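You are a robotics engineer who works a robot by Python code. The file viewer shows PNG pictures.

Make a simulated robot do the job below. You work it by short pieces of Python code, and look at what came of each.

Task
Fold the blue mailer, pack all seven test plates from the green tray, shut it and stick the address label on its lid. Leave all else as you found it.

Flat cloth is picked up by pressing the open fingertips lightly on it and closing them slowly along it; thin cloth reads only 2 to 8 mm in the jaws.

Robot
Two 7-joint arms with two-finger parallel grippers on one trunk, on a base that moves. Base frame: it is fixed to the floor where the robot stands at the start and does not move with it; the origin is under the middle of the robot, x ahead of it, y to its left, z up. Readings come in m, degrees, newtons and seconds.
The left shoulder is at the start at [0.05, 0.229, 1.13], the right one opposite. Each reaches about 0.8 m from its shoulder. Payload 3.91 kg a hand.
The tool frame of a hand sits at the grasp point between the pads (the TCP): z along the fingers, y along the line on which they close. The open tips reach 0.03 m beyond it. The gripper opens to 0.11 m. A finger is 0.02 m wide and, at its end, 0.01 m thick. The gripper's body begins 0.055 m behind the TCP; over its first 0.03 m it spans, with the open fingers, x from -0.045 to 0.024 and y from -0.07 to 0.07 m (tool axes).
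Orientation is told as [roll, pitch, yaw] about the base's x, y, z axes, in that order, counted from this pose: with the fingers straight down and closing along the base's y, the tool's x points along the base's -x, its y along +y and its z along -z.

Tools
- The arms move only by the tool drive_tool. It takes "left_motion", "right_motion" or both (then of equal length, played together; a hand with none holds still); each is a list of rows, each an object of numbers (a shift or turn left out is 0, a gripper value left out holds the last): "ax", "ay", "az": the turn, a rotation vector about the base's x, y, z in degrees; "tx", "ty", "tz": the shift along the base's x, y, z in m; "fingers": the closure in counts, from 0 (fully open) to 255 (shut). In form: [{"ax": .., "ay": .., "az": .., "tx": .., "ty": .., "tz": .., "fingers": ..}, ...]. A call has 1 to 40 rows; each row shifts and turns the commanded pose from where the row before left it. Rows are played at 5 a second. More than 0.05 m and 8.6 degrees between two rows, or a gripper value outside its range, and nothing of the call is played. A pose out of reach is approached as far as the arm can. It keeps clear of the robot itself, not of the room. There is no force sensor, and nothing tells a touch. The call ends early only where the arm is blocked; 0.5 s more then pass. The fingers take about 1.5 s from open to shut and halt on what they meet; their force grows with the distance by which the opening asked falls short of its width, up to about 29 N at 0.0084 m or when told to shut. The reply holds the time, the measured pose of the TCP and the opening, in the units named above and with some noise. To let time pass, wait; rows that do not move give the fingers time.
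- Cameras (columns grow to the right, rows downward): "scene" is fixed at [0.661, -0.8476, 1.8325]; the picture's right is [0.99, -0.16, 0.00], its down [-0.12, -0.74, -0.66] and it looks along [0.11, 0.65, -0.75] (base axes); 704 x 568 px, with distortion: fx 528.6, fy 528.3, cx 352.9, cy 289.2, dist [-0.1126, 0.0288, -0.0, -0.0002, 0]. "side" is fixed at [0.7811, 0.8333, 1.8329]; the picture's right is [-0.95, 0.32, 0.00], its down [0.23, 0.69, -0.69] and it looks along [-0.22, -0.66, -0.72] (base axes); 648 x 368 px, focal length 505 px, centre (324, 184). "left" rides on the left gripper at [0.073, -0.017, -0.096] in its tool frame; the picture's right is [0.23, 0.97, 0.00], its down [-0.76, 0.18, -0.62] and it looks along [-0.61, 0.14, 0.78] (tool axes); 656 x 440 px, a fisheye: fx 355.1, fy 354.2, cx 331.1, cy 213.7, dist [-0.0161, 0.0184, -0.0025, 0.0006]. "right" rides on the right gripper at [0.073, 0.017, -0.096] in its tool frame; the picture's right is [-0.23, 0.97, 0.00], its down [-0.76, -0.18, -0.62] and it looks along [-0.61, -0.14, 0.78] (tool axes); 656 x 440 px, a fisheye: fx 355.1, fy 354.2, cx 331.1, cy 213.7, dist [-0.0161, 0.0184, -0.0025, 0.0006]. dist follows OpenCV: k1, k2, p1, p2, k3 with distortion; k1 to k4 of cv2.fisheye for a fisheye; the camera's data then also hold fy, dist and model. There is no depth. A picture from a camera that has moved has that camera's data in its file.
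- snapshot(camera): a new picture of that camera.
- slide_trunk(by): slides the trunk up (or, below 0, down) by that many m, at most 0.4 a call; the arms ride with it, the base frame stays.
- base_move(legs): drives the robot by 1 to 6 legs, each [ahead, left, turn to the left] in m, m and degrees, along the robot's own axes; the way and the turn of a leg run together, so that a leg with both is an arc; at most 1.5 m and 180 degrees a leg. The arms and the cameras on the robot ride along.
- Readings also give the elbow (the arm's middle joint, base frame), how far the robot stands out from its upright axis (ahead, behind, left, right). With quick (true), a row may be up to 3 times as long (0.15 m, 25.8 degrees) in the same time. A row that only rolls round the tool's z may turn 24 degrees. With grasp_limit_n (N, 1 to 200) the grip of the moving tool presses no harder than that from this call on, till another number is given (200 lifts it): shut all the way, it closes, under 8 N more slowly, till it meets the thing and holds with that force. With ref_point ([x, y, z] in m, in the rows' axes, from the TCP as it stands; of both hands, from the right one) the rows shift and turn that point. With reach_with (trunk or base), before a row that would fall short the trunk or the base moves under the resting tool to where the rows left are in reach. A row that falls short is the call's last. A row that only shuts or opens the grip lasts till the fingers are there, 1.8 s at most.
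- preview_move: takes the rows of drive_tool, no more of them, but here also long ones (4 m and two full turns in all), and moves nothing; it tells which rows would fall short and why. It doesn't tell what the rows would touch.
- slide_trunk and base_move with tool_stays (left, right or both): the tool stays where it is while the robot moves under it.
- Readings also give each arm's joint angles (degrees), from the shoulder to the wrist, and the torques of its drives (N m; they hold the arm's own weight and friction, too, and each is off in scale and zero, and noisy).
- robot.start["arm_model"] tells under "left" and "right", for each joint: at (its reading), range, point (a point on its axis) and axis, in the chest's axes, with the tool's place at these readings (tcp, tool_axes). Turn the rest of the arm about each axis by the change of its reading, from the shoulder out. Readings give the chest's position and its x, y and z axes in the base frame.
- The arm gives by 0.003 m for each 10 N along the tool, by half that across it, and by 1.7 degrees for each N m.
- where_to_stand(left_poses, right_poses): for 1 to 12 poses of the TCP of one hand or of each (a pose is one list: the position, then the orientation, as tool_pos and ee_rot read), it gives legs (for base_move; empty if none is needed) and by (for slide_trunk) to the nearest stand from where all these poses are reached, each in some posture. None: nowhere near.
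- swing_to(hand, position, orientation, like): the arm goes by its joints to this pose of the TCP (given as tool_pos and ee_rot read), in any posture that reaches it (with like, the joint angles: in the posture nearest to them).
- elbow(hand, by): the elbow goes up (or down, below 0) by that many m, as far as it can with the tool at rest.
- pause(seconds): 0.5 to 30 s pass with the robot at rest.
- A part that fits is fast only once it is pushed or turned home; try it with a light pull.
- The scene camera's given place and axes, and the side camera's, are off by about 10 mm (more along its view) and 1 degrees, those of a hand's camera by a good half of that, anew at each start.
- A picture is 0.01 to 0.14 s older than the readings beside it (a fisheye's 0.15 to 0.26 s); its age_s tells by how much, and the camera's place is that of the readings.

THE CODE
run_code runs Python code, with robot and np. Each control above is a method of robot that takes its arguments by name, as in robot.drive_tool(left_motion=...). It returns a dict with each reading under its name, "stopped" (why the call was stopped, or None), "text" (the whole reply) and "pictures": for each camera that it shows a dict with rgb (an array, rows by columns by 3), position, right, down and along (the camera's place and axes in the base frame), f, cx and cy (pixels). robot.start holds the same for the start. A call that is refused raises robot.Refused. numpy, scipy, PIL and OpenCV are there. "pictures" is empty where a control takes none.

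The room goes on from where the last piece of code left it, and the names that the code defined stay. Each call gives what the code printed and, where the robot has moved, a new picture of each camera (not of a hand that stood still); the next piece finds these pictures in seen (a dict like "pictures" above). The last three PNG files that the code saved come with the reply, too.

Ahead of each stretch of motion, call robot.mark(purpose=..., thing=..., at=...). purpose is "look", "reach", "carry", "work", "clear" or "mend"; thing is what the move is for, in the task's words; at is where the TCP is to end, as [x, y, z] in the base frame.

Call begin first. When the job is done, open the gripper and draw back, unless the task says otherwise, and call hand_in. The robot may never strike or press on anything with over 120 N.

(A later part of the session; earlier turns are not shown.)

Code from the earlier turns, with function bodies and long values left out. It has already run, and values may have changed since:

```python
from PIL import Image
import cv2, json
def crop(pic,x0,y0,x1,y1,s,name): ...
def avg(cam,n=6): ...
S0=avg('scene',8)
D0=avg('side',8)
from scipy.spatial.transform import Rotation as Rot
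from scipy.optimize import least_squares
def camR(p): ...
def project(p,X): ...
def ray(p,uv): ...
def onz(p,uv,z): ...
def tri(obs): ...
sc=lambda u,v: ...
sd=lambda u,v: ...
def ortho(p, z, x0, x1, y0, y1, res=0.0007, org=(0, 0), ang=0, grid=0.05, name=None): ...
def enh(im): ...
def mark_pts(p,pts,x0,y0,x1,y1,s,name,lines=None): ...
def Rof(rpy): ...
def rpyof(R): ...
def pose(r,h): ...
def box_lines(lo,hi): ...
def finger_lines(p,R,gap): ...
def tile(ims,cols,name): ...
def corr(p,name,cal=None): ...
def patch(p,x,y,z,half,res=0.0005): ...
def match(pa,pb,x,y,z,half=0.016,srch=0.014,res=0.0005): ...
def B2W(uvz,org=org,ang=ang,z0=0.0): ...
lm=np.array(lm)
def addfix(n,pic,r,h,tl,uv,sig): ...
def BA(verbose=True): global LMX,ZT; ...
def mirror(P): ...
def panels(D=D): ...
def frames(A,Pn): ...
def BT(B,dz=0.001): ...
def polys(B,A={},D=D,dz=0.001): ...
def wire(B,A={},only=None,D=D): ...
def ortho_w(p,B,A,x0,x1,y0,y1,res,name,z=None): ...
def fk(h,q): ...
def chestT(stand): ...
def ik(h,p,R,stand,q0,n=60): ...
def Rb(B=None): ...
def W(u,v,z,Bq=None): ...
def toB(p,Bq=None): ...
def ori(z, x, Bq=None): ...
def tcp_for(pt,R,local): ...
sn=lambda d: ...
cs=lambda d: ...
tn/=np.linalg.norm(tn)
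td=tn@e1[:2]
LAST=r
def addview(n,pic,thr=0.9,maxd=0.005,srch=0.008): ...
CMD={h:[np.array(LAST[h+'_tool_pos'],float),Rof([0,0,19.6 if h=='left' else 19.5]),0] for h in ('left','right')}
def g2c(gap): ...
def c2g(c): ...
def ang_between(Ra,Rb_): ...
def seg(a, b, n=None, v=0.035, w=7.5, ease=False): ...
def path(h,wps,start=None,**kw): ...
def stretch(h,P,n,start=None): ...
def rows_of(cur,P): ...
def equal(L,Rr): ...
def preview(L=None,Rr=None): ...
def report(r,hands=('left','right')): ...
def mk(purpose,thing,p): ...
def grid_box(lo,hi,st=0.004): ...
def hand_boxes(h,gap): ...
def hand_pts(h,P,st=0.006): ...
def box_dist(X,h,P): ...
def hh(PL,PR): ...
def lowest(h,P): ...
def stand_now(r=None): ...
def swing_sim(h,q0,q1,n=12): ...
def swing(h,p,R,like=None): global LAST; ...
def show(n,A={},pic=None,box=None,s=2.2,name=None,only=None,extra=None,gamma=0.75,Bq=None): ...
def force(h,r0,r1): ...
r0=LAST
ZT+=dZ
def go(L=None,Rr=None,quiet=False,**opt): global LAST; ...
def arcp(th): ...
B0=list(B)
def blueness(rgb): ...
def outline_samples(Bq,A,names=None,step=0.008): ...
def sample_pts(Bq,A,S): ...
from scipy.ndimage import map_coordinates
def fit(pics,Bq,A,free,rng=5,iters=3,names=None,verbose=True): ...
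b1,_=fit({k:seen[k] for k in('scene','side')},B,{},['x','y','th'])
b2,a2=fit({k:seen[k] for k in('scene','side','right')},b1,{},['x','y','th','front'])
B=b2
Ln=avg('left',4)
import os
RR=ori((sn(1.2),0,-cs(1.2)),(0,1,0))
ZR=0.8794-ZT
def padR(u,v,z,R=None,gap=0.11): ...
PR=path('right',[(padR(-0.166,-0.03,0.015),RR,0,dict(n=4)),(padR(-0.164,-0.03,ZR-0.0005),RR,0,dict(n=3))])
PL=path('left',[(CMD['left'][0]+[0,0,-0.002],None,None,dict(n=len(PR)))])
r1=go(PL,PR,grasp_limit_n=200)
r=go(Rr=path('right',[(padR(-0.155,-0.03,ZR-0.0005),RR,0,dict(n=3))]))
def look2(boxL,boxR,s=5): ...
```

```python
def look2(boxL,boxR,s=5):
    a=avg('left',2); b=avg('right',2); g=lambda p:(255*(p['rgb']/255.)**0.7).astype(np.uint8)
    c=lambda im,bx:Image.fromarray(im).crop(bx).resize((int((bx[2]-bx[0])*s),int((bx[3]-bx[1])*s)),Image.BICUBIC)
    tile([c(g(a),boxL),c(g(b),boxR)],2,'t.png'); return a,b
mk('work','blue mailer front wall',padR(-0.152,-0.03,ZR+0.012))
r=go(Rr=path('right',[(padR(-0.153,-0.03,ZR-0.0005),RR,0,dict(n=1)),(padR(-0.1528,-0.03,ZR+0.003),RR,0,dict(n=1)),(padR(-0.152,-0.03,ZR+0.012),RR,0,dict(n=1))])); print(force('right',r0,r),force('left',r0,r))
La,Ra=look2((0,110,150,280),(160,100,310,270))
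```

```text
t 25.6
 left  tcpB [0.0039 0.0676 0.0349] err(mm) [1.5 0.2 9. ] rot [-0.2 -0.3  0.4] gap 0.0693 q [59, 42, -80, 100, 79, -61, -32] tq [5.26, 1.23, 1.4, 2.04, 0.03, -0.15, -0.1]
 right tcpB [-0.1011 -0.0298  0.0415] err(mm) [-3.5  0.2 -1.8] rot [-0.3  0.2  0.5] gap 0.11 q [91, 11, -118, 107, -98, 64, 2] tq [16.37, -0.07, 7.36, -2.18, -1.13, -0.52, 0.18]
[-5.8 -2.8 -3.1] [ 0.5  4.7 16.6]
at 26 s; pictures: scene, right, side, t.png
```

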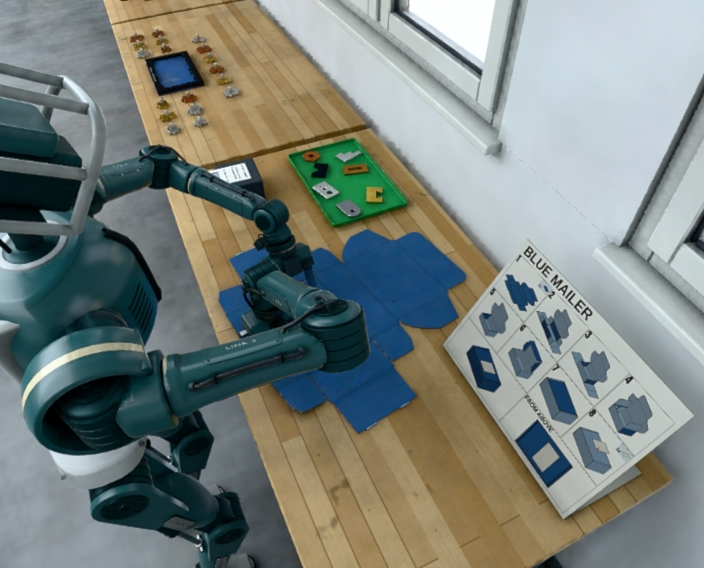

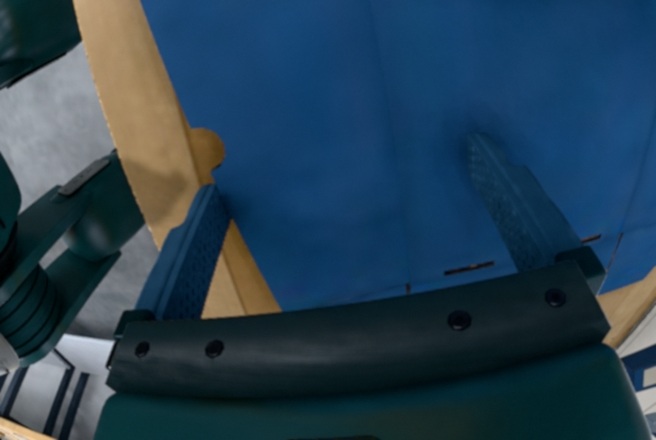

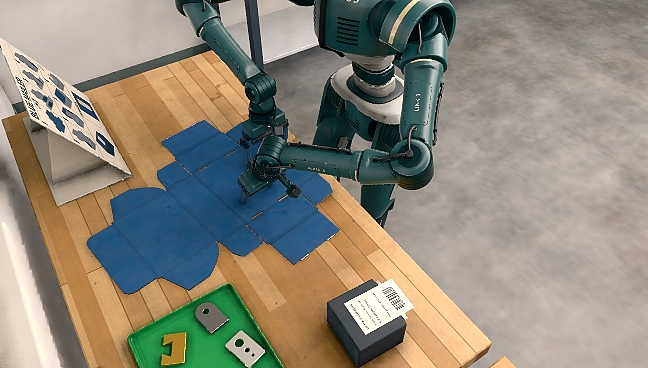

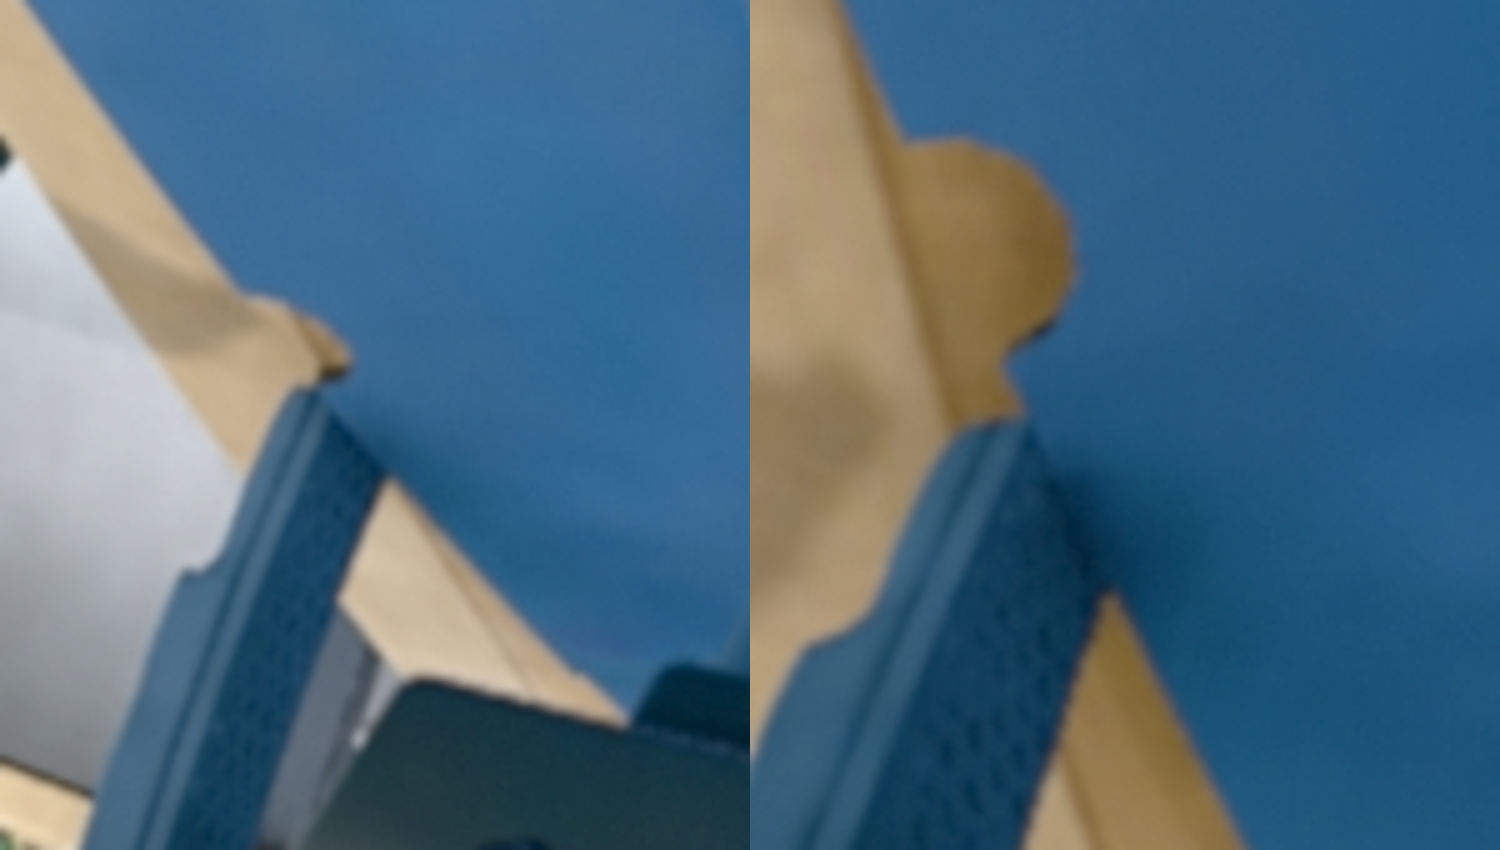

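```python
_frames=frames
def frames(A,Pn):
    T=_frames(A,Pn)
    if any(k in A for k in('z','rx','ry')):
        M=np.eye(4); M[:3,:3]=Rot.from_euler('xy',[A.get('rx',0)*0.3,A.get('ry',0)*0.3],degrees=True).as_matrix(); M[2,3]=A.get('z',0)*0.001
        T={k:M@v for k,v in T.items()}
    return T
pics={'scene':avg('scene',3),'side':avg('side',3),'left':La,'right':Ra}
b3,a3=fit(pics,B,{'front':5},['x','y','th','front','z','rx','ry','back','outL','outR'],rng=4)
show('right',a3,pic=Ra,Bq=b3); show('left',a3,pic=La,Bq=b3);
```

```text
fit [0.6947, -0.1117, 25.0808] {'front': 3.3, 'z': 3.1, 'rx': -0.3, 'ry': 1.9, 'back': 0.5, 'outL': -0.7, 'outR': -0.4} n {'scene': 236, 'side': 242, 'left': 47, 'right': 30} med 0.27 sd {'x': 0.1, 'y': 0.2, 'th': 0.1, 'front': 0.9, 'z': 0.4, 'rx': 0.2, 'ry': 0.9, 'back': 0.3, 'outL': 0.3, 'outR': 0.3}
at 26 s; pictures: right.png, left.png
```

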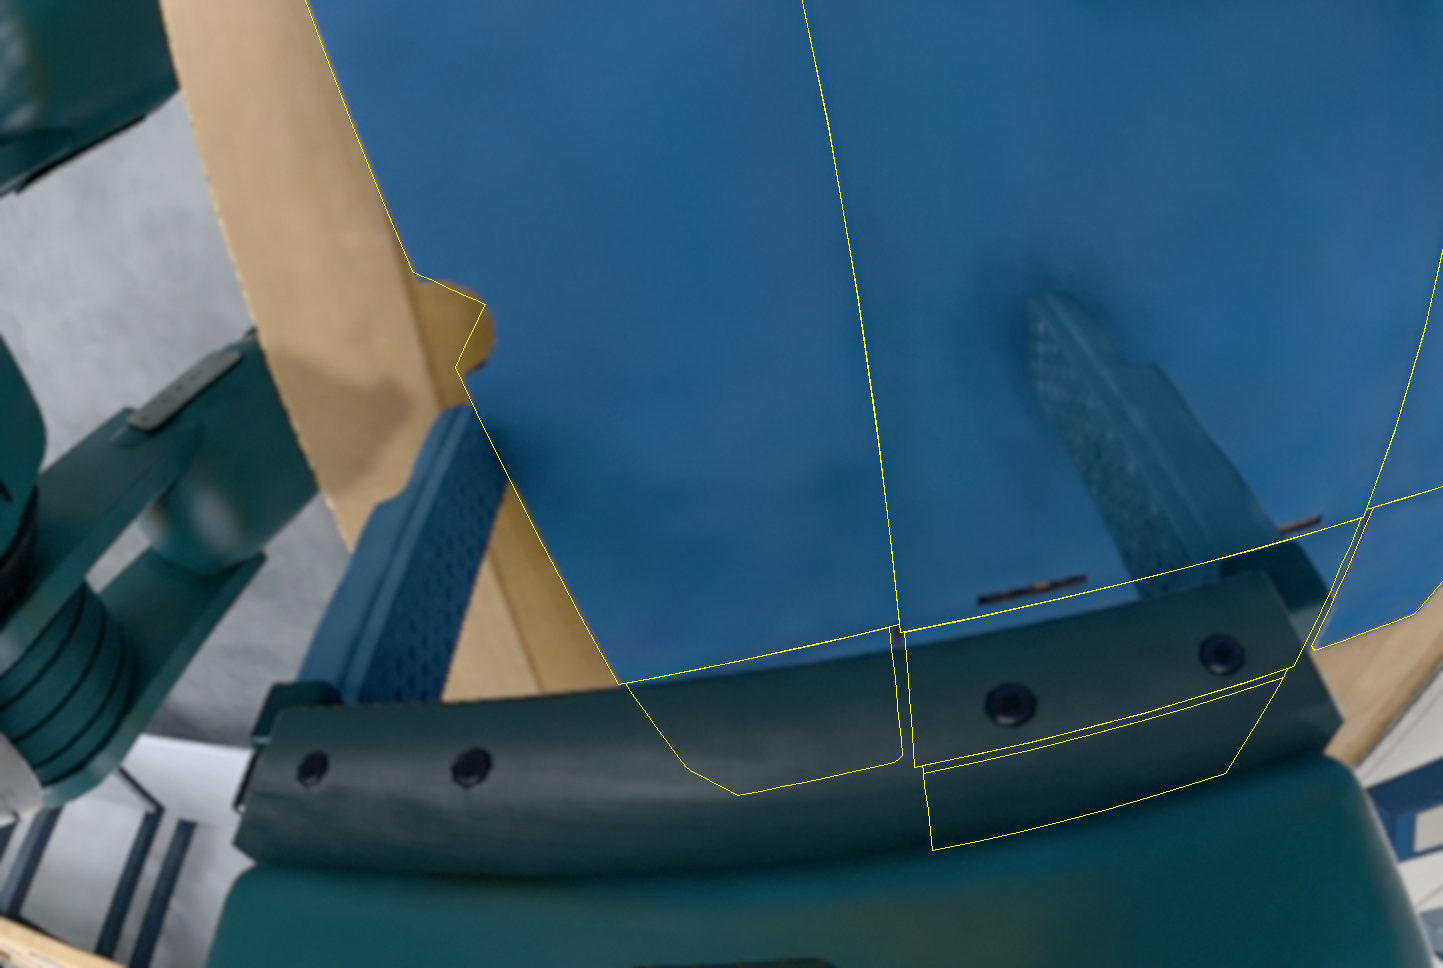

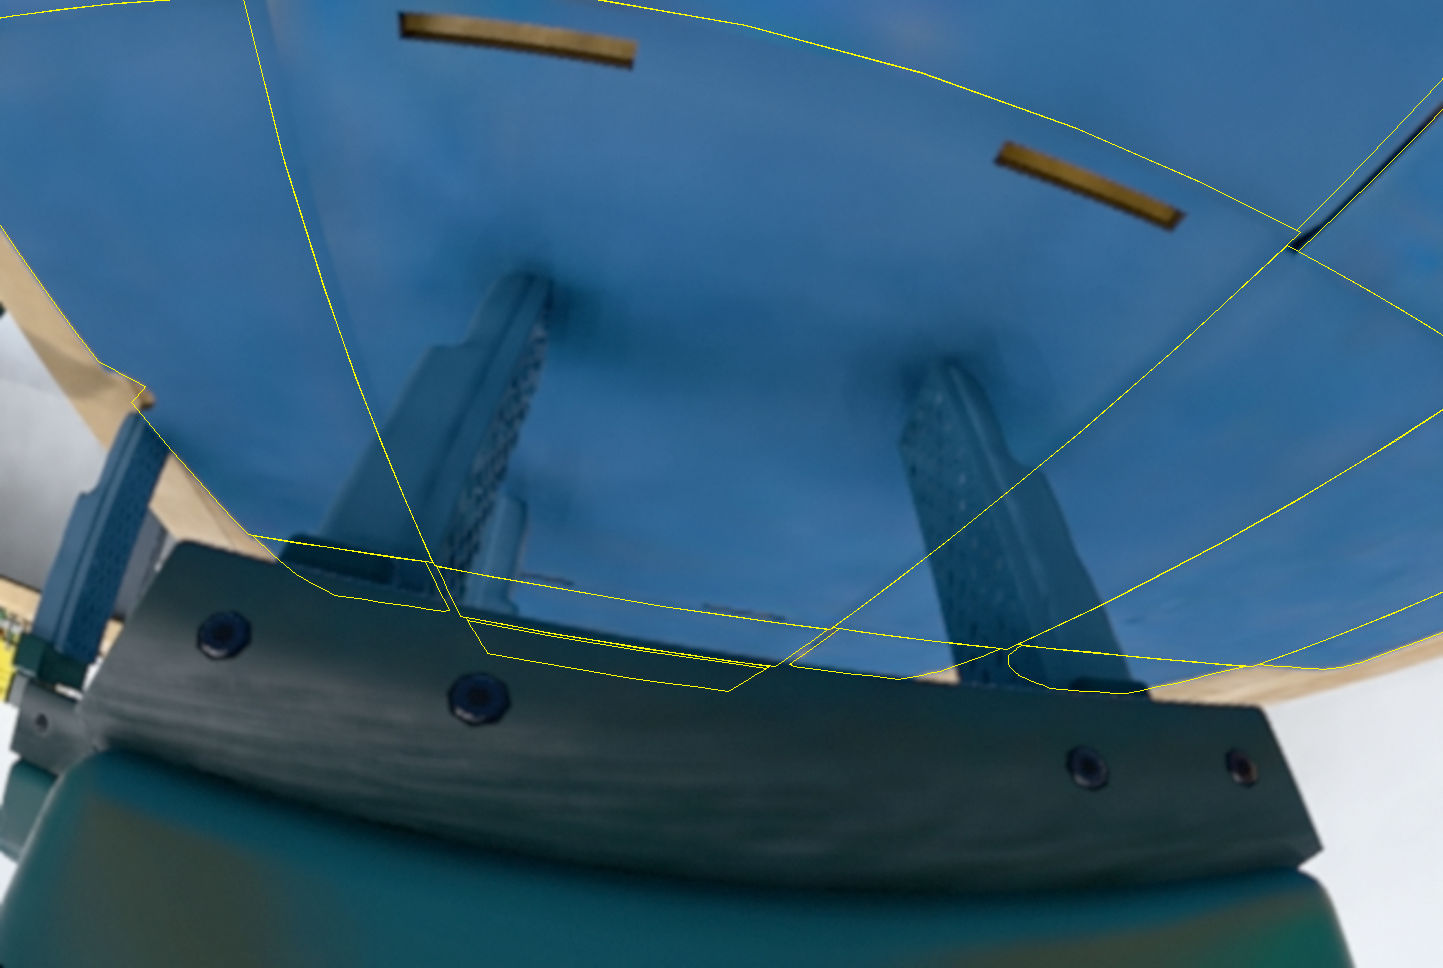

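```python
uc=-0.0795+0.002   # crease in the current frame (blank has given 2 mm)
def edge_pose(th,inter,down=0.0,v=-0.03):
    rr=0.080-inter
    return [padR(uc-rr*cs(th),v,ZR+0.002+rr*sn(th)*1.0+inter*sn(th)*0.6-down),RR,0]
mk('work','blue mailer front wall',edge_pose(90,0,0.03)[0])
PR=[edge_pose(8,0.0065),edge_pose(15,0.0065),edge_pose(24,0.0065),edge_pose(34,0.0065),edge_pose(44,0.006)]
print([ (toB(p[0]+RR@np.array([0,-.055,.03]))).round(4).tolist() for p in [CMD['right']]+PR])
PL=path('left',[(CMD['left'][0]+[0,0,-0.002],None,None,dict(n=1)),(None,None,None,dict(n=4))])
r=go(PL,PR); print(force('right',r0,r),force('left',r0,r))
```

```text
[[-0.152, -0.03, 0.0122], [-0.1503, -0.03, 0.013], [-0.1485, -0.03, 0.0222], [-0.1446, -0.03, 0.0337], [-0.1384, -0.03, 0.0455], [-0.1307, -0.03, 0.0561]]
t 27.0
 left  tcpB [0.0053 0.0668 0.0346] err(mm) [ 2.9 -0.7 10.7] rot [-0.4 -0.2  0.4] gap 0.0693 q [59, 42, -80, 100, 79, -61, -32] tq [3.07, 1.84, 0.17, 1.46, -0.03, -0.48, -0.19]
 right tcpB [-0.0802 -0.0294  0.0865] err(mm) [-3.8  0.6 -0.8] rot [-0.2  0.5  0.7] gap 0.11 q [95, 13, -113, 105, -92, 68, -4] tq [16.13, 0.67, 6.91, -3.4, -1.31, -0.62, 0.15]
[-7.2 -2.6 -1.8] [ 1.   4.7 20.3]
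at 27 s; pictures: scene, right, side
```

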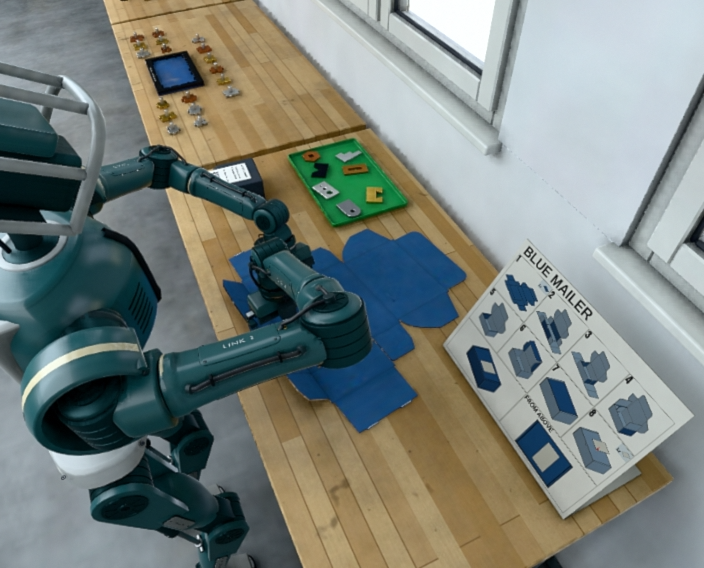

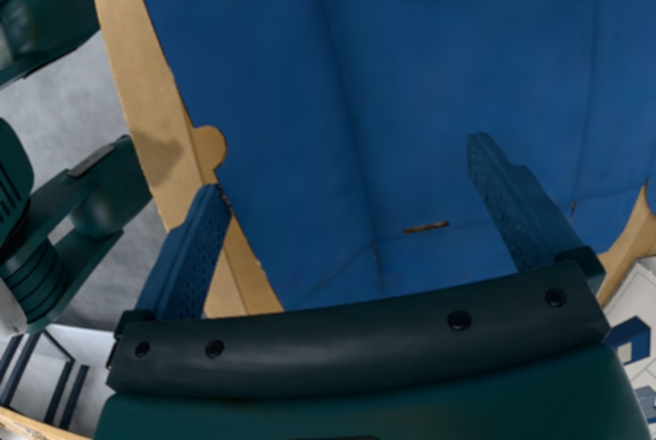

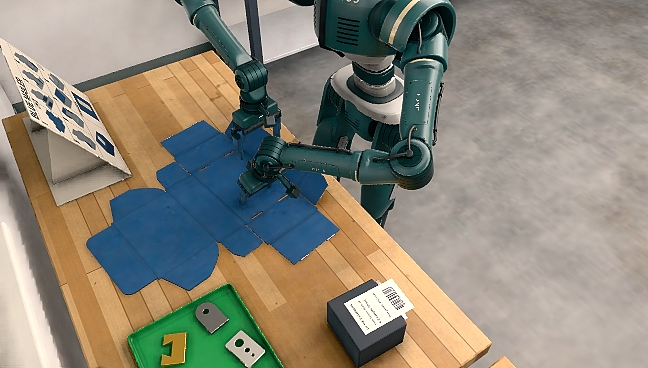

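```python
def padpt(P,s=-1): return toB(P[0]+P[1]@np.array([0,s*c2g(P[2])/2,.03]))
RV=ori((0,0,-1),(0,1,0))
PR=[[padR(u,-0.03,z),RR,0] for u,z in ((-0.1205,0.0635),(-0.108,0.069),(-0.095,0.071),(-0.085,0.068),(-0.082,0.058))]
n=7
for i in range(1,n+1):
    t=i/n; gap=0.11*(1-t)
    PR.append([padR(-0.082+0.005*t,-0.03,0.058-0.02*min(1,1.6*t),RV,gap),RV,g2c(gap)])
PR.append(PR[-1])
print(min(hh(CMD['left'],p)[1] for p in PR))
mk('work','blue mailer front wall',PR[-1][0])
r=go(Rr=PR); print(force('right',r0,r),force('left',r0,r))
```

```text
0.014
t 29.8
 left  tcpB [0.0053 0.0668 0.0346] err(mm) [ 2.9 -0.7 10.7] rot [-0.6 -0.2  0.4] gap 0.0693 q [59, 42, -80, 100, 79, -61, -32] tq [3.28, 2.53, 0.12, 1.1, -0.3, -0.44, -0.16]
 right tcpB [-0.0761 -0.0287  0.0684] err(mm) [0.9 1.3 0.4] rot [ 0.  -0.6  0.4] gap 0.0028 q [93, 12, -114, 104, -94, 67, -4] tq [12.93, -0.72, 4.06, 0.97, 0.86, 0.26, 0.18]
[ 3.7  1.  -0.2] [-0.2  4.3 21. ]
at 30 s; pictures: scene, right, side
```

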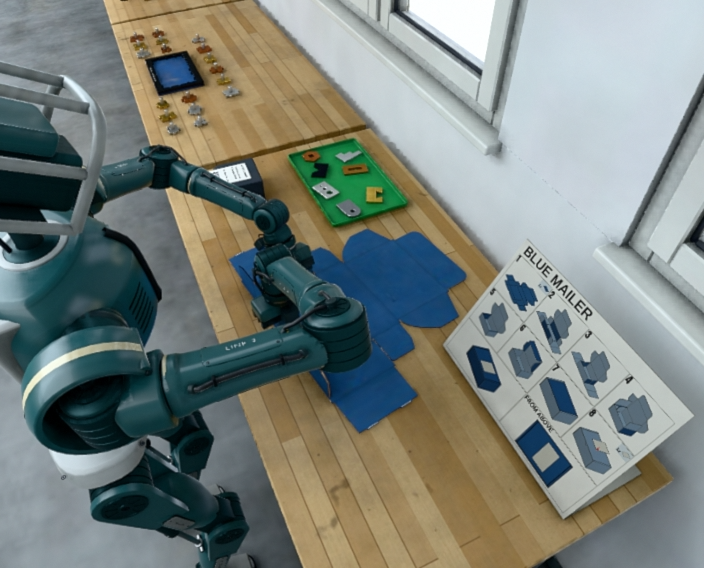

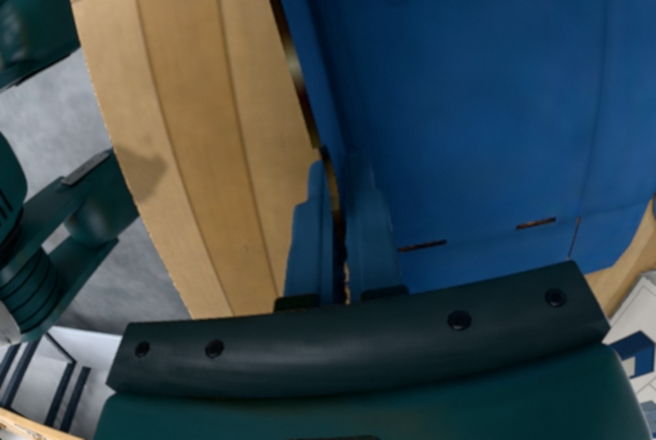

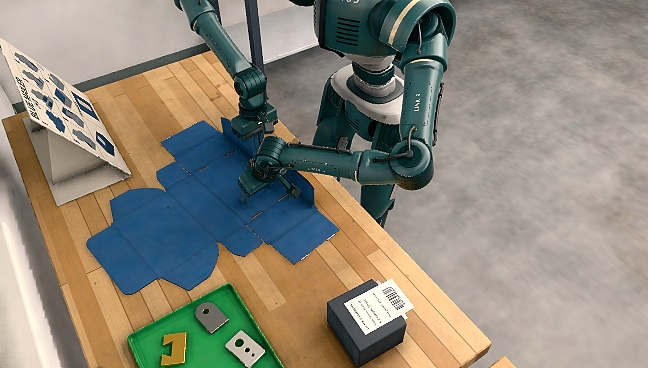

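```python
B=[b3[0],b3[1],b3[2]]
pics={'scene':avg('scene',2),'side':avg('side',2)}
b4,a4=fit(pics,B,{'front':90,'z':2},['x','y','th','z']); B=b4
print(toB(pose(LAST,'right')[0]),toB(CMD['right'][0]))
def about(P,pt,axis,deg,f=None):
    Rm=Rot.from_rotvec(np.radians(deg)*np.asarray(axis,float)).as_matrix()
    return [pt+Rm@(P[0]-pt),Rm@P[1],P[2] if f is None else f]
U=lambda:Rb()[:,0]; V=lambda:Rb()[:,1]; Z=np.array([0,0,1.])
PLw=path('left',[(CMD['left'][0]+Rb()@np.array([0.012,0.012,0.03]),None,None,dict(n=2)),(CMD['left'][0]+Rb()@np.array([0.05,0.16,0.10]),None,None,dict(n=5))])
P0=list(CMD['right']); uu=toB(P0[0])[0]; hinge=W(uu,0,0.003)
PR=[about(P0,hinge,V(),a) for a in (4,10,16,21,24)]
print(hh(PLw[-1],PR[-1])); preview(None,PR)
mk('clear','blue mailer',PLw[-1][0]); go(PLw,None,quiet=True)
mk('work','blue mailer front wall',PR[-1][0]); r=go(Rr=PR); print(force('right',r0,r))
PR=[about(P0,hinge,V(),a,f) for a,f in ((20,215),(14,175),(8,140),(3,110),(0,100))]
r=go(Rr=PR)
```

```text
fit [0.6955, -0.1116, 25.3731] {'front': 90.0, 'z': 1.8} n {'scene': 227, 'side': 247} med 0.36 sd {'x': 0.1, 'y': 0.2, 'th': 0.1, 'z': 0.2}
[-0.0791 -0.0276  0.0684] [-0.08   -0.0289  0.068 ]
('cam', 0.138)
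preview 5 rows: every row is in reach
t 32.9
 left  tcpB [0.0505 0.2286 0.1224] err(mm) [-0.1  1.1 -1.5] rot [-0.  -0.1  0. ] gap 0.0699 q [66, 61, -72, 95, 99, -73, -56] tq [11.11, 4.82, 7.37, 1.73, 0.37, 0.35, 0.0]
 right tcpB [-0.0557 -0.0277  0.0629] err(mm) [-2.1  1.3  0.5] rot [ 0.3 -0.2  0. ] gap 0.0028 q [85, 8, -108, 77, -69, 82, -30] tq [14.33, 0.17, 4.56, 0.01, 0.16, 0.41, -0.07]
[ 0.6  1.4 -1.8]
t 34.4
 left  tcpB [0.0509 0.2277 0.1217] err(mm) [ 0.4  0.2 -2.2] rot [ 0.  0. -0.] gap 0.0699 q [66, 61, -71, 95, 99, -74, -56] tq [11.02, 4.82, 7.4, 2.04, 0.42, 0.26, 0.06]
 right tcpB [-0.08   -0.027   0.0672] err(mm) [-0.   2.  -0.8] rot [0.3 0.2 0.1] gap 0.0667 q [93, 12, -114, 104, -92, 66, -4] tq [13.82, 0.41, 5.54, -0.06, -0.06, 0.09, 0.04]
at 34 s; pictures: scene, right, left, side
```

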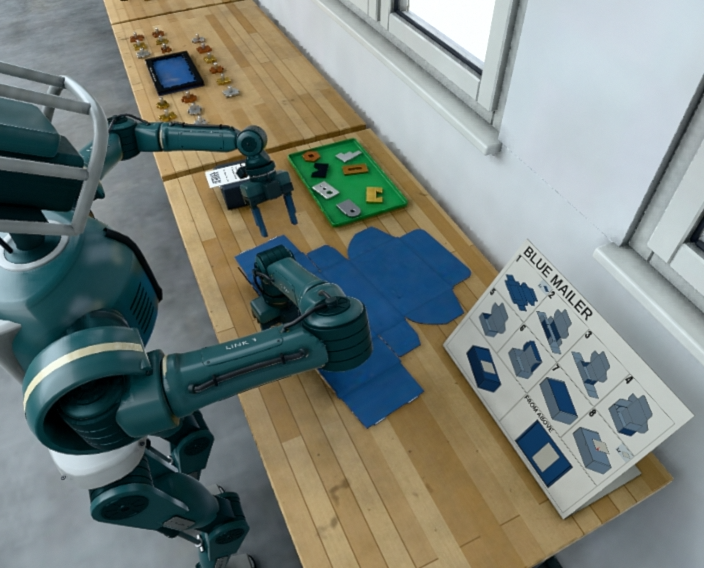

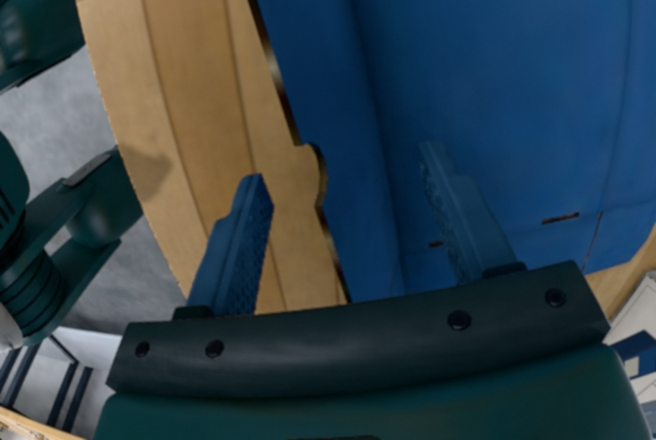

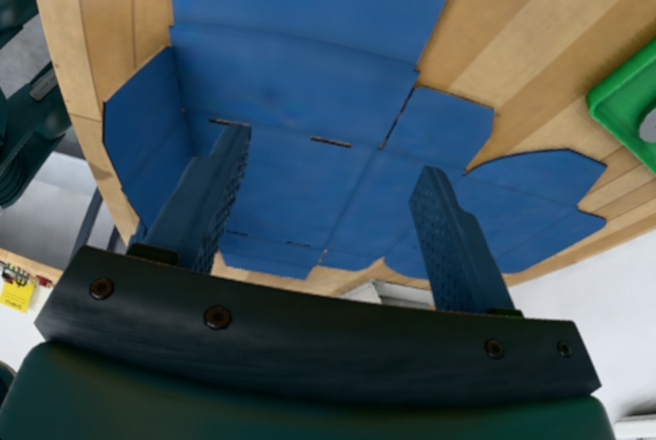

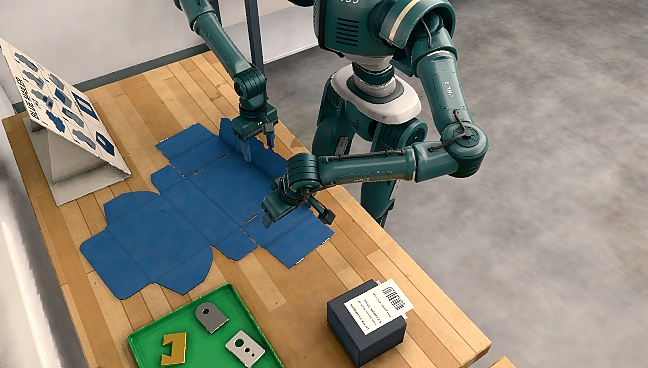

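```python
def allpics(n=2,hands=('left','right')): return {k:avg(k,n) for k in ('scene','side')+tuple(hands)}
pics=allpics()
fx={k:pics[k] for k in('scene','side')}
b5,a5=fit(fx,[B[0]+0.012,B[1]+0.005,B[2]+1.5],{'front':80,'z':1.8},['x','y','th'],rng=8,iters=4)
b5,a5=fit(pics,b5,a5,['x','y','th','front'],rng=6,iters=4)
show('left',a5,pic=pics['left'],Bq=b5); show('right',a5,pic=pics['right'],Bq=b5); show('side',a5,pic=pics['side'],Bq=b5,box=(70,100,360,310),s=4);
```

```text
fit [0.7104, -0.1045, 25.4982] {'front': 80.0, 'z': 1.8} n {'scene': 269, 'side': 238} med 0.37 sd {'x': 0.1, 'y': 0.2, 'th': 0.1}
fit [0.7105, -0.104, 25.4472] {'front': 74.0, 'z': 1.8} n {'scene': 290, 'side': 244, 'left': 192, 'right': 27} med 0.39 sd {'x': 0.1, 'y': 0.2, 'th': 0.1, 'front': 0.2}
at 34 s; pictures: left.png, right.png, side.png
```

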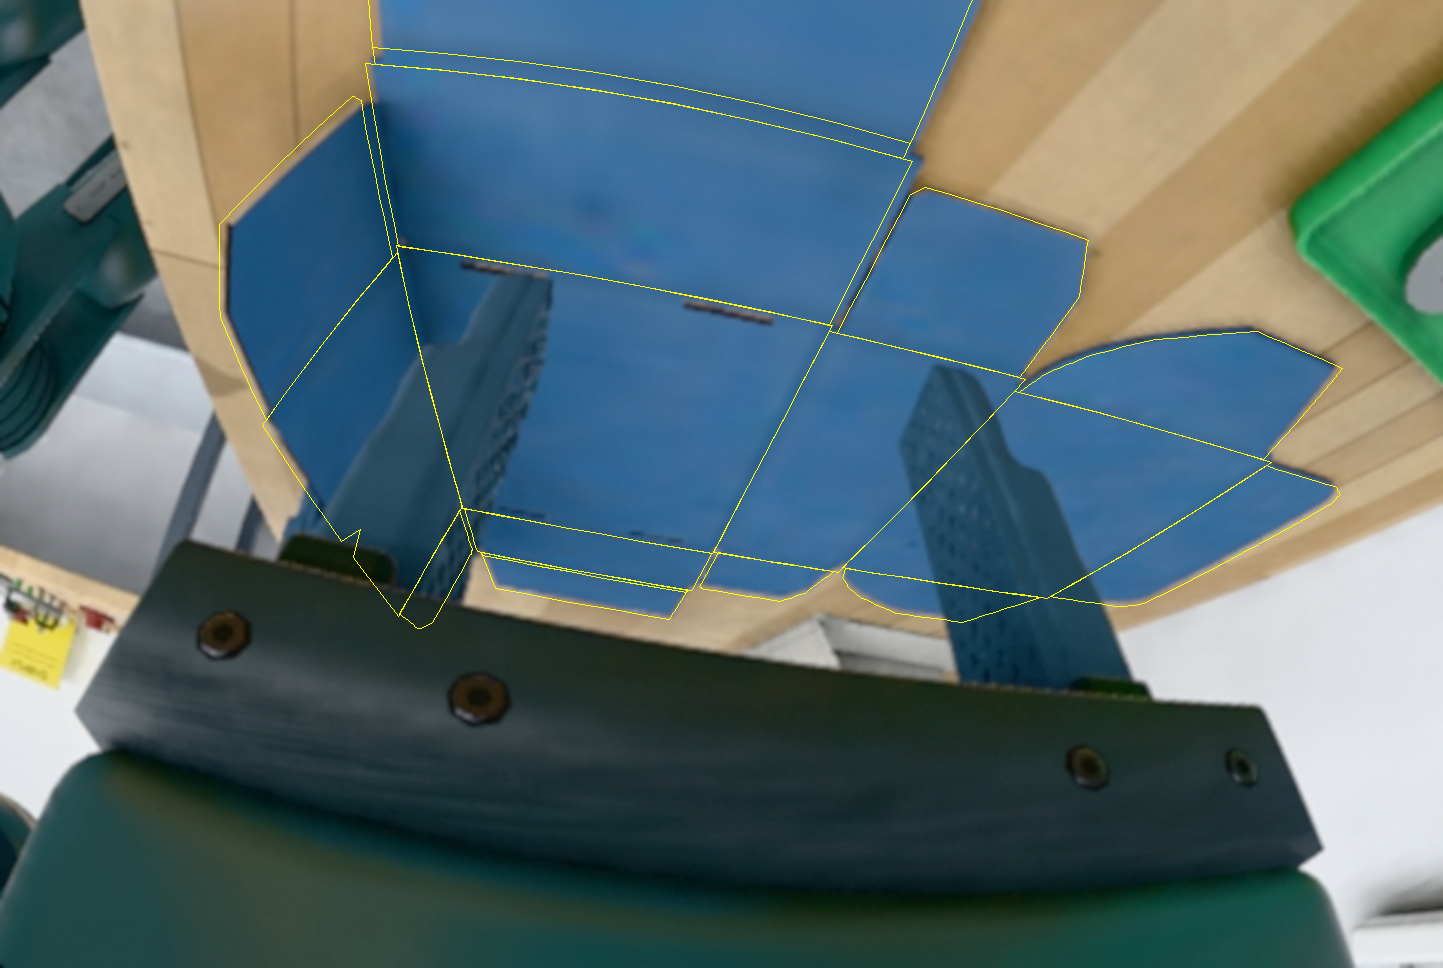

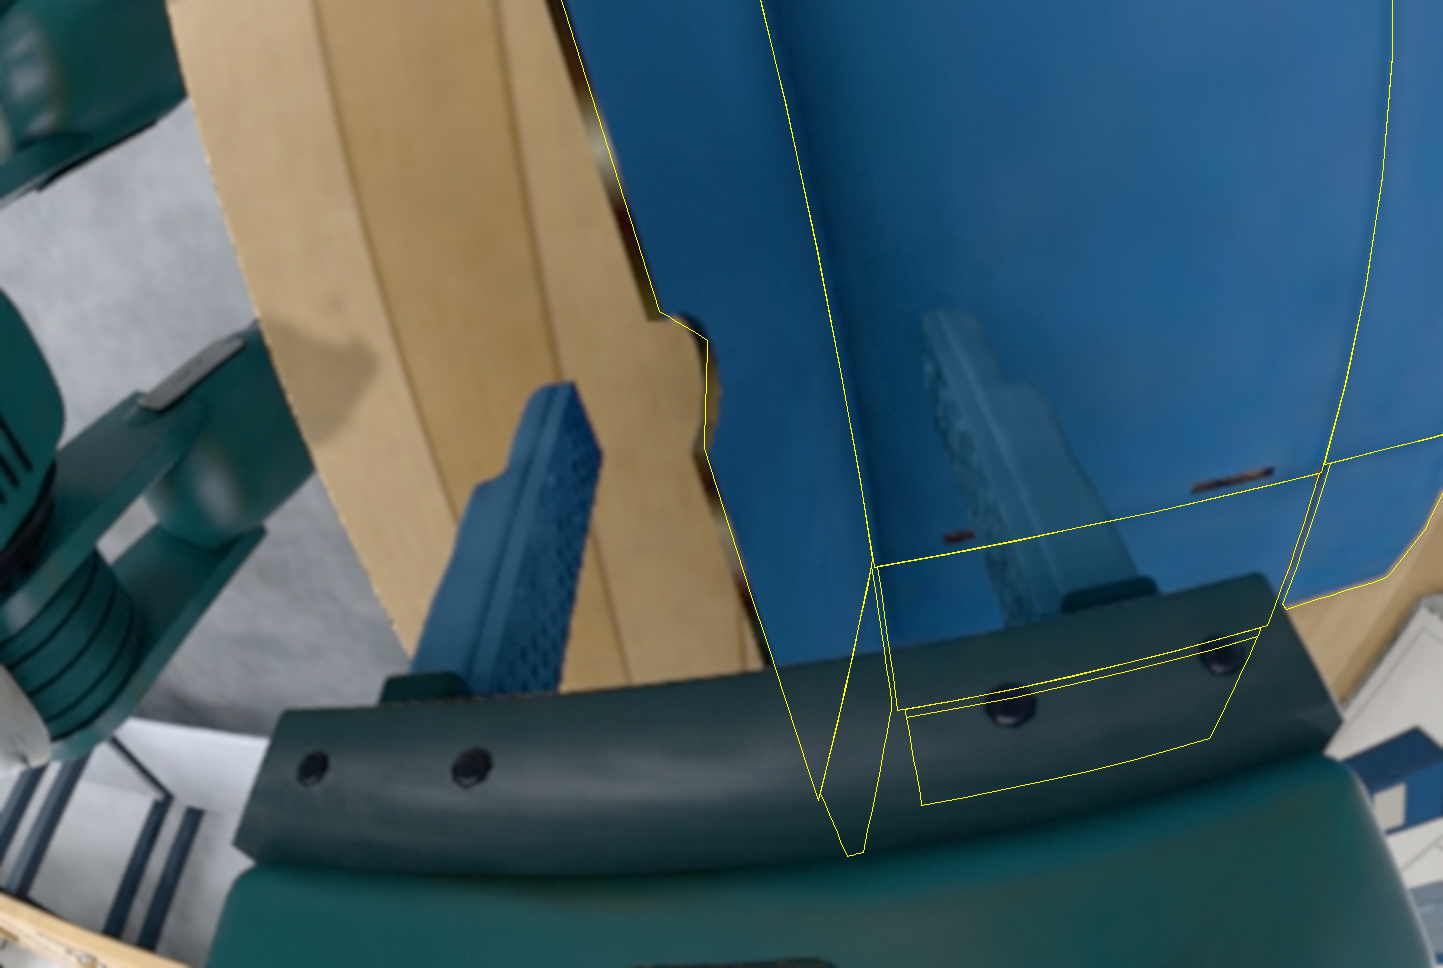

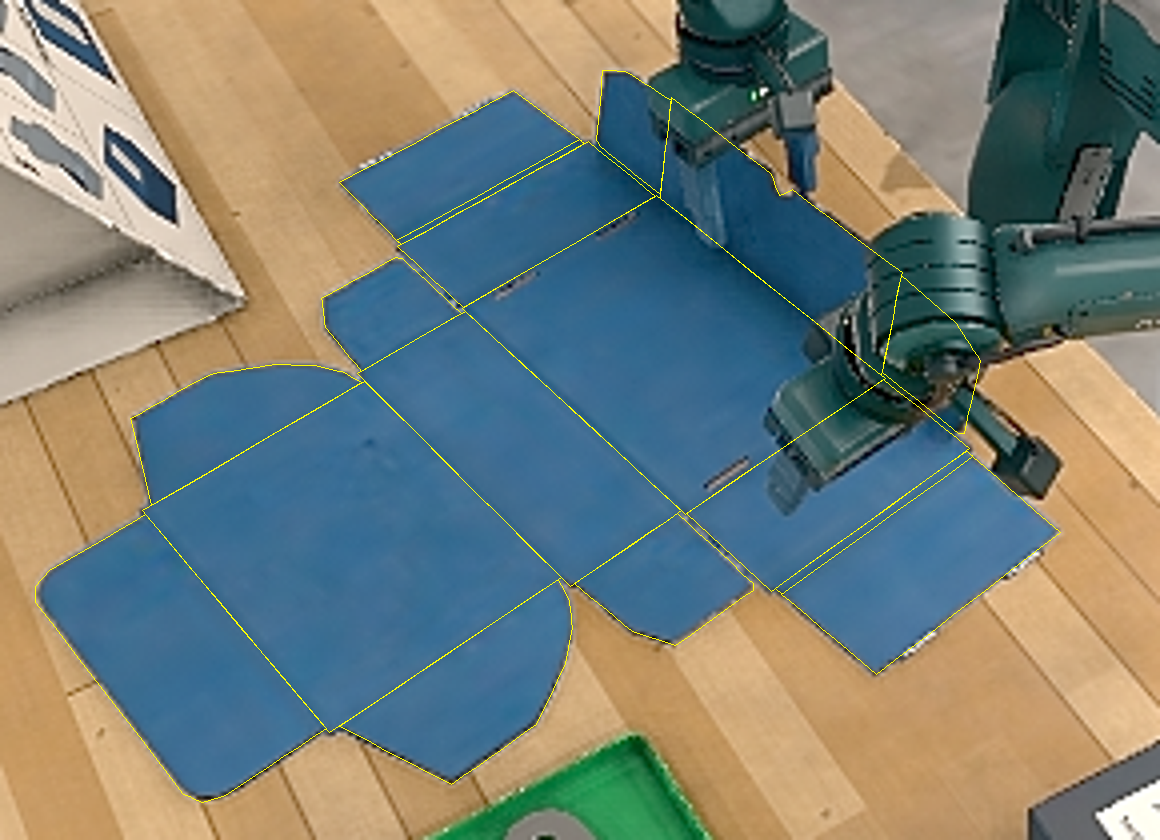

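```python
ZT=0.8805
def BT(Bq,dz=0.0015):
    M=np.eye(4); M[:3,:3]=Rot.from_euler('z',Bq[2],degrees=True).as_matrix(); M[:3,3]=[Bq[0],Bq[1],ZT+0.0015]; return M
CMD['right'][0]=CMD['right'][0]+Rb()@np.array([-0.0003,0.0015,0.0006]); CMD['left'][0]=CMD['left'][0]+Rb()@np.array([0,0.0005,-0.0018])
B=b5; A={'front':74.}
def panelT(name,Bq,Aq): return BT(Bq)@frames(Aq,panels())[name]
def pinch(T,tip,d,x,f=255,off=0.0):
    # fingertips' centre at flat point tip, fingers along flat direction d, camera side x (both in the panel's flat axes)
    z=np.array(d,float); z/=np.linalg.norm(z); x=np.array(x,float); x-=z*(x@z); x/=np.linalg.norm(x)
    R=T[:3,:3]@np.stack([x,np.cross(z,x),z],1); p=(T@np.array([tip[0],tip[1],off,1]))[:3]
    return [p-R[:,2]*0.03,R,f]
from matplotlib.path import Path as MPath
```

```text
Traceback (most recent call last):
  File "code31", line 13, in <module>
    from matplotlib.path import Path as MPath
ModuleNotFoundError: No module named 'matplotlib'
at 34 s; pictures: none, as the robot has not moved
```

```python
def panel_samples(step=0.004):
    out={}
    for n,(_,_,_,P) in panels().items():
        P=np.array(P,np.float32); lo,hi=P.min(0),P.max(0)
        G=np.stack(np.meshgrid(np.arange(lo[0],hi[0],step),np.arange(lo[1],hi[1],step)),-1).reshape(-1,2)
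        ins=np.array([cv2.pointPolygonTest(P*1000,(float(a*1000),float(b*1000)),False)>=0 for a,b in G])
        E=np.concatenate([np.linspace(P[i],P[(i+1)%len(P)],max(2,int(np.linalg.norm(P[i]-P[(i+1)%len(P)])/0.002))) for i in range(len(P))])
        Q=np.concatenate([G[ins],E]); out[n]=np.c_[Q,np.zeros(len(Q)),np.ones(len(Q))]
    return out
PS=panel_samples()
def clear(h,P,Bq,Aq,skip=(),thr=0.008):
    T=frames(Aq,panels()); M=BT(Bq); out=[]
    for n,Q in PS.items():
        X=(Q@(M@T[n]).T)[:,:3]
        if np.linalg.norm(X-P[0],axis=1).min()>0.3: continue
        d=box_dist(X,h,P)
        for k,v in d.items():
            if v-0.0015<thr and not (n in skip and k[0] in 'fw' and k!='wrist'): out.append(f'{n}/{k}:{(v-0.0015)*1000:.0f}')
    k,z=lowest(h,P)
    if z<thr: out.append(f'table/{k}:{z*1000:.0f}')
    return out
def ikpath(h,Ps,q0=None,every=1):
    q=np.array(q0 if q0 is not None else LAST[h+'_joint angles']); out=[]
    for P in Ps[::every]:
        q,e,pts=ik(h,P[0],P[1],stand_now(),q,n=40); out.append((q.round(0).astype(int).tolist(),round(e,4)))
    return out
def airstate(Bq,hf,hb,psi,eps,fabs=90):
    # front crease at height hf (fixed u), back crease at hb, back wall's absolute angle psi
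    be=np.degrees(np.arcsin((hb-hf)/0.159)); du=-0.0795+0.0795*cs(be); p=W(du,0,0,Bq)
    return [p[0],p[1],Bq[2]],{'z':(hf+hb)/2*1000,'ry':-be/0.3,'front':fabs+be,'back':psi-be,'beL':eps}
c0=np.array(B[:2]); print('edge dist now',tn@c0-td)
B1=list(W(-0.095,0.0,0)[:2])+[25.0]; print(B1,tn@np.array(B1[:2])-td)
gam=24
def Lear(Bq,Aq,f=255): return pinch(panelT('beL',Bq,Aq),(0.0795+0.055,0.128),(-sn(gam),-cs(gam),0),(1,0,0),f)
def Rwall(Bq,Aq,f=255,v=0.045): return pinch(panelT('front',Bq,Aq),(-0.0795-0.036,v),(1,0,0),(0,1,0),f)
sts=[airstate(B1,0.13,0.09,-14,15),airstate(B1,0.08,0.065,15,12),airstate(B1,0.035,0.035,45,8),airstate(B1,0.0,0.01,70,3),airstate(B1,0,0,95,0),airstate(B1,0,0,115,0),airstate(B1,0,0,132,0)]
for (b,a),k in zip(sts,ikpath('left',[Lear(*s_) for s_ in sts])):
    print({k_:round(v) for k_,v in a.items()},k,clear('left',Lear(b,a),b,a,skip=('beL',)),'R',clear('right',Rwall(b,a),b,a,skip=('front',)),hh(Lear(b,a),Rwall(b,a)))
print(ikpath('right',[Rwall(B1,{'front':f}) for f in (90,110,132)]+[Rwall(*sts[0])]))
```

```text
edge dist now 0.22656747908228214
[np.float64(0.6247645900972579), np.float64(-0.14479094370849221), 25.0] 0.13299708075178518
{'z': 110, 'ry': 49, 'front': 75, 'back': 1, 'beL': 15} ([47, 21, -24, 35, 108, -114, -171], np.float64(0.0292)) ['back/f+:5', 'back/f-:5'] R [] ('body', 0.214)
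{'z': 73, 'ry': 18, 'front': 85, 'back': 20, 'beL': 12} ([38, 20, -7, 55, 93, -111, -171], np.float64(0.1149)) ['back/f+:5', 'back/f-:5'] R [] ('body', 0.181)
{'z': 35, 'ry': 0, 'front': 90, 'back': 45, 'beL': 8} ([28, 22, -4, 73, 91, -103, -171], np.float64(0.2282)) ['back/f+:5', 'back/f-:5'] R [] ('cam', 0.136)
{'z': 5, 'ry': -12, 'front': 94, 'back': 66, 'beL': 3} ([18, 23, -2, 84, 91, -96, -171], np.float64(0.3472)) ['back/f+:5', 'back/f-:5'] R [] ('cam', 0.105)
{'z': 0, 'ry': 0, 'front': 90, 'back': 95, 'beL': 0} ([8, 25, 0, 96, 90, -87, -171], np.float64(0.4626)) ['back/f+:5', 'back/f-:5'] R [] ('cam', 0.082)
{'z': 0, 'ry': 0, 'front': 90, 'back': 115, 'beL': 0} ([-2, 25, 3, 104, 90, -77, -171], np.float64(0.5624)) ['back/f+:5', 'back/f-:5'] R ['lid/body:5', 'tuck/wrist:-14'] ('cam', 0.065)
{'z': 0, 'ry': 0, 'front': 90, 'back': 132, 'beL': 0} ([-9, 21, 7, 107, 90, -73, -171], np.float64(0.6676)) ['back/f+:5', 'back/f-:5', 'ridL/body:7', 'inL/body:1', 'table/body:4'] R ['lid/body:-27', 'lid/motor:-8', 'lid/wrist:1', 'lid/cam:-12', 'tuck/body:-4', 'tuck/motor:1', 'tuck/wrist:-23', 'tuck/cam:-5', 'duL/cam:-13'] ('cam', 0.05)
[([86, 1, -107, 108, -100, 75, 13], np.float64(0.0)), ([80, 2, -102, 90, -80, 80, -9], np.float64(0.0)), ([74, -4, -102, 63, -62, 93, -29], np.float64(0.0)), ([105, 3, -98, 112, -78, 77, 11], np.float64(0.0))]
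at 34 s; pictures: none, as the robot has not moved
```

```python
def flip(q): 
    q=np.array(q,float); q[4]-=180*np.sign(q[4]); q[5]*=-1; q[6]-=180*np.sign(q[6]); return q
def states(B1,e0=15): return [airstate(B1,0.13,0.09,-14,e0),airstate(B1,0.08,0.065,15,e0*.8),airstate(B1,0.035,0.035,45,e0*.5),airstate(B1,0.0,0.01,70,3),airstate(B1,0,0,95,0),airstate(B1,0,0,115,0),airstate(B1,0,0,132,0)]
for du,dv,hdg,e0 in ((-0.095,0,25,15),(-0.095,-0.03,25,25),(-0.095,-0.03,30,25),(-0.075,-0.02,32,25)):
    B1=list(W(du,dv,0)[:2])+[hdg]; sts=states(B1,e0); print(du,dv,hdg,e0,round(tn@np.array(B1[:2])-td,3))
    for k in ikpath('left',[Lear(*s_) for s_ in sts],q0=[60,35,-60,50,-80,100,0]): print('   ',k)
```

```text
-0.095 0 25 15 0.133
    ([55, 29, -61, 35, -39, 105, -3], np.float64(0.0))
    ([55, 39, -65, 55, -39, 89, -24], np.float64(0.0))
    ([49, 49, -63, 72, -43, 74, -48], np.float64(0.0))
    ([41, 54, -58, 84, -46, 63, -71], np.float64(0.0))
    ([29, 59, -51, 96, -49, 51, -94], np.float64(0.0))
    ([14, 61, -40, 104, -52, 41, -113], np.float64(0.0))
    ([-4, 53, -22, 107, -59, 40, -130], np.float64(0.0))
-0.095 -0.03 25 25 0.138
    ([58, 29, -64, 43, -45, 99, 6], np.float64(0.0))
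    ([55, 40, -65, 64, -47, 81, -13], np.float64(0.0))
    ([47, 48, -61, 80, -50, 66, -39], np.float64(0.0))
    ([39, 50, -56, 85, -51, 61, -67], np.float64(0.0))
    ([29, 55, -50, 97, -55, 49, -88], np.float64(0.0))
    ([16, 57, -41, 105, -59, 38, -107], np.float64(0.0))
    ([0, 51, -27, 108, -64, 37, -125], np.float64(0.0))
-0.095 -0.03 30 25 0.138
    ([52, 36, -59, 55, -45, 92, 11], np.float64(0.0))
    ([49, 45, -59, 73, -49, 75, -9], np.float64(0.0))
    ([40, 52, -54, 87, -53, 61, -35], np.float64(0.0))
    ([32, 54, -50, 92, -53, 55, -63], np.float64(0.0))
    ([21, 58, -45, 103, -58, 43, -84], np.float64(0.0))
    ([8, 59, -37, 111, -63, 32, -103], np.float64(0.0))
    ([-7, 52, -25, 113, -68, 30, -122], np.float64(0.0))
-0.075 -0.02 32 25 0.156
    ([53, 35, -59, 50, -45, 94, 9], np.float64(0.0))
    ([50, 45, -59, 70, -48, 76, -10], np.float64(0.0))
    ([41, 52, -54, 84, -51, 61, -36], np.float64(0.0))
    ([33, 54, -49, 90, -52, 56, -64], np.float64(0.0))
    ([22, 58, -44, 101, -57, 43, -85], np.float64(0.0))
    ([9, 59, -36, 109, -61, 32, -103], np.float64(0.0))
    ([-6, 52, -23, 112, -67, 30, -122], np.float64(0.0))
at 34 s; pictures: none, as the robot has not moved
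```

```python
B1=[float(x) for x in W(-0.095,-0.01,0)[:2]]+[27.0]
s0=airstate(B1,0.13,0.09,-14,20)
Pp=Lear(*s0,f=CMD['left'][2]); Pw=[Pp[0]-Pp[1][:,2]*0.11+np.array([0,0,0.015]),Pp[1],Pp[2]]
qw,e,pts=ik('left',Pw[0],Pw[1],stand_now(),[55,29,-61,45,-39,105,-3]); print(qw,e,toB(Pw[0]))
for back in (0.07,0.09,0.11):
    print(back,ik('left',Pp[0]-Pp[1][:,2]*back+np.array([0,0,0.015]),Pp[1],stand_now(),[55,29,-61,45,-39,105,-3])[:2])
swing_sim('left',LAST['left_joint angles'],qw,10)
```

```text
[ 69.2275  23.9502 -71.7938   5.     -39.0936 114.      -9.6419] 0.06745785287144064 [0.0927 0.2427 0.1255]
0.07 (array([ 66.2019,  28.3946, -78.2104,  20.3234, -30.4124, 113.4493,  -6.1579]), np.float64(3.0634238145748386e-16))
0.09 (array([ 66.3502,  30.18  , -74.2499,  20.8676, -34.3754, 114.    ,  -5.3572]), np.float64(0.01562191546234783))
0.11 (array([ 69.2275,  23.9502, -71.7938,   5.    , -39.0936, 114.    ,  -9.6419]), np.float64(0.06745785287144064))
[0.034 0.228 0.12 ] ('f-', np.float64(0.0888)) elbow [-0.21  0.48  0.31] ('cam', 0.155)
[0.15  0.249 0.125] ('f-', np.float64(0.0793)) elbow [-0.2   0.46  0.3 ] ('cam', 0.202)
[0.24  0.278 0.157] ('f-', np.float64(0.1052)) elbow [-0.18  0.45  0.29] ('cam', 0.256)
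[0.295 0.295 0.203] ('body', np.float64(0.1461)) elbow [-0.17  0.43  0.29] ('cam', 0.27)
[0.315 0.291 0.241] ('body', np.float64(0.1662)) elbow [-0.15  0.42  0.28] ('cam', 0.292)
[0.309 0.266 0.257] ('body', np.float64(0.1674)) elbow [-0.14  0.4   0.28] ('cam', 0.322)
[0.28  0.234 0.241] ('body', np.float64(0.1539)) elbow [-0.13  0.38  0.28] ('cam', 0.323)
[0.234 0.212 0.201] ('body', np.float64(0.1274)) elbow [-0.12  0.36  0.27] ('cam', 0.291)
[0.174 0.211 0.153] ('body', np.float64(0.0932)) elbow [-0.11  0.34  0.27] ('cam', 0.249)
[0.104 0.232 0.121] ('body', np.float64(0.0652)) elbow [-0.11  0.31  0.27] ('cam', 0.197)
at 34 s; pictures: none, as the robot has not moved
```

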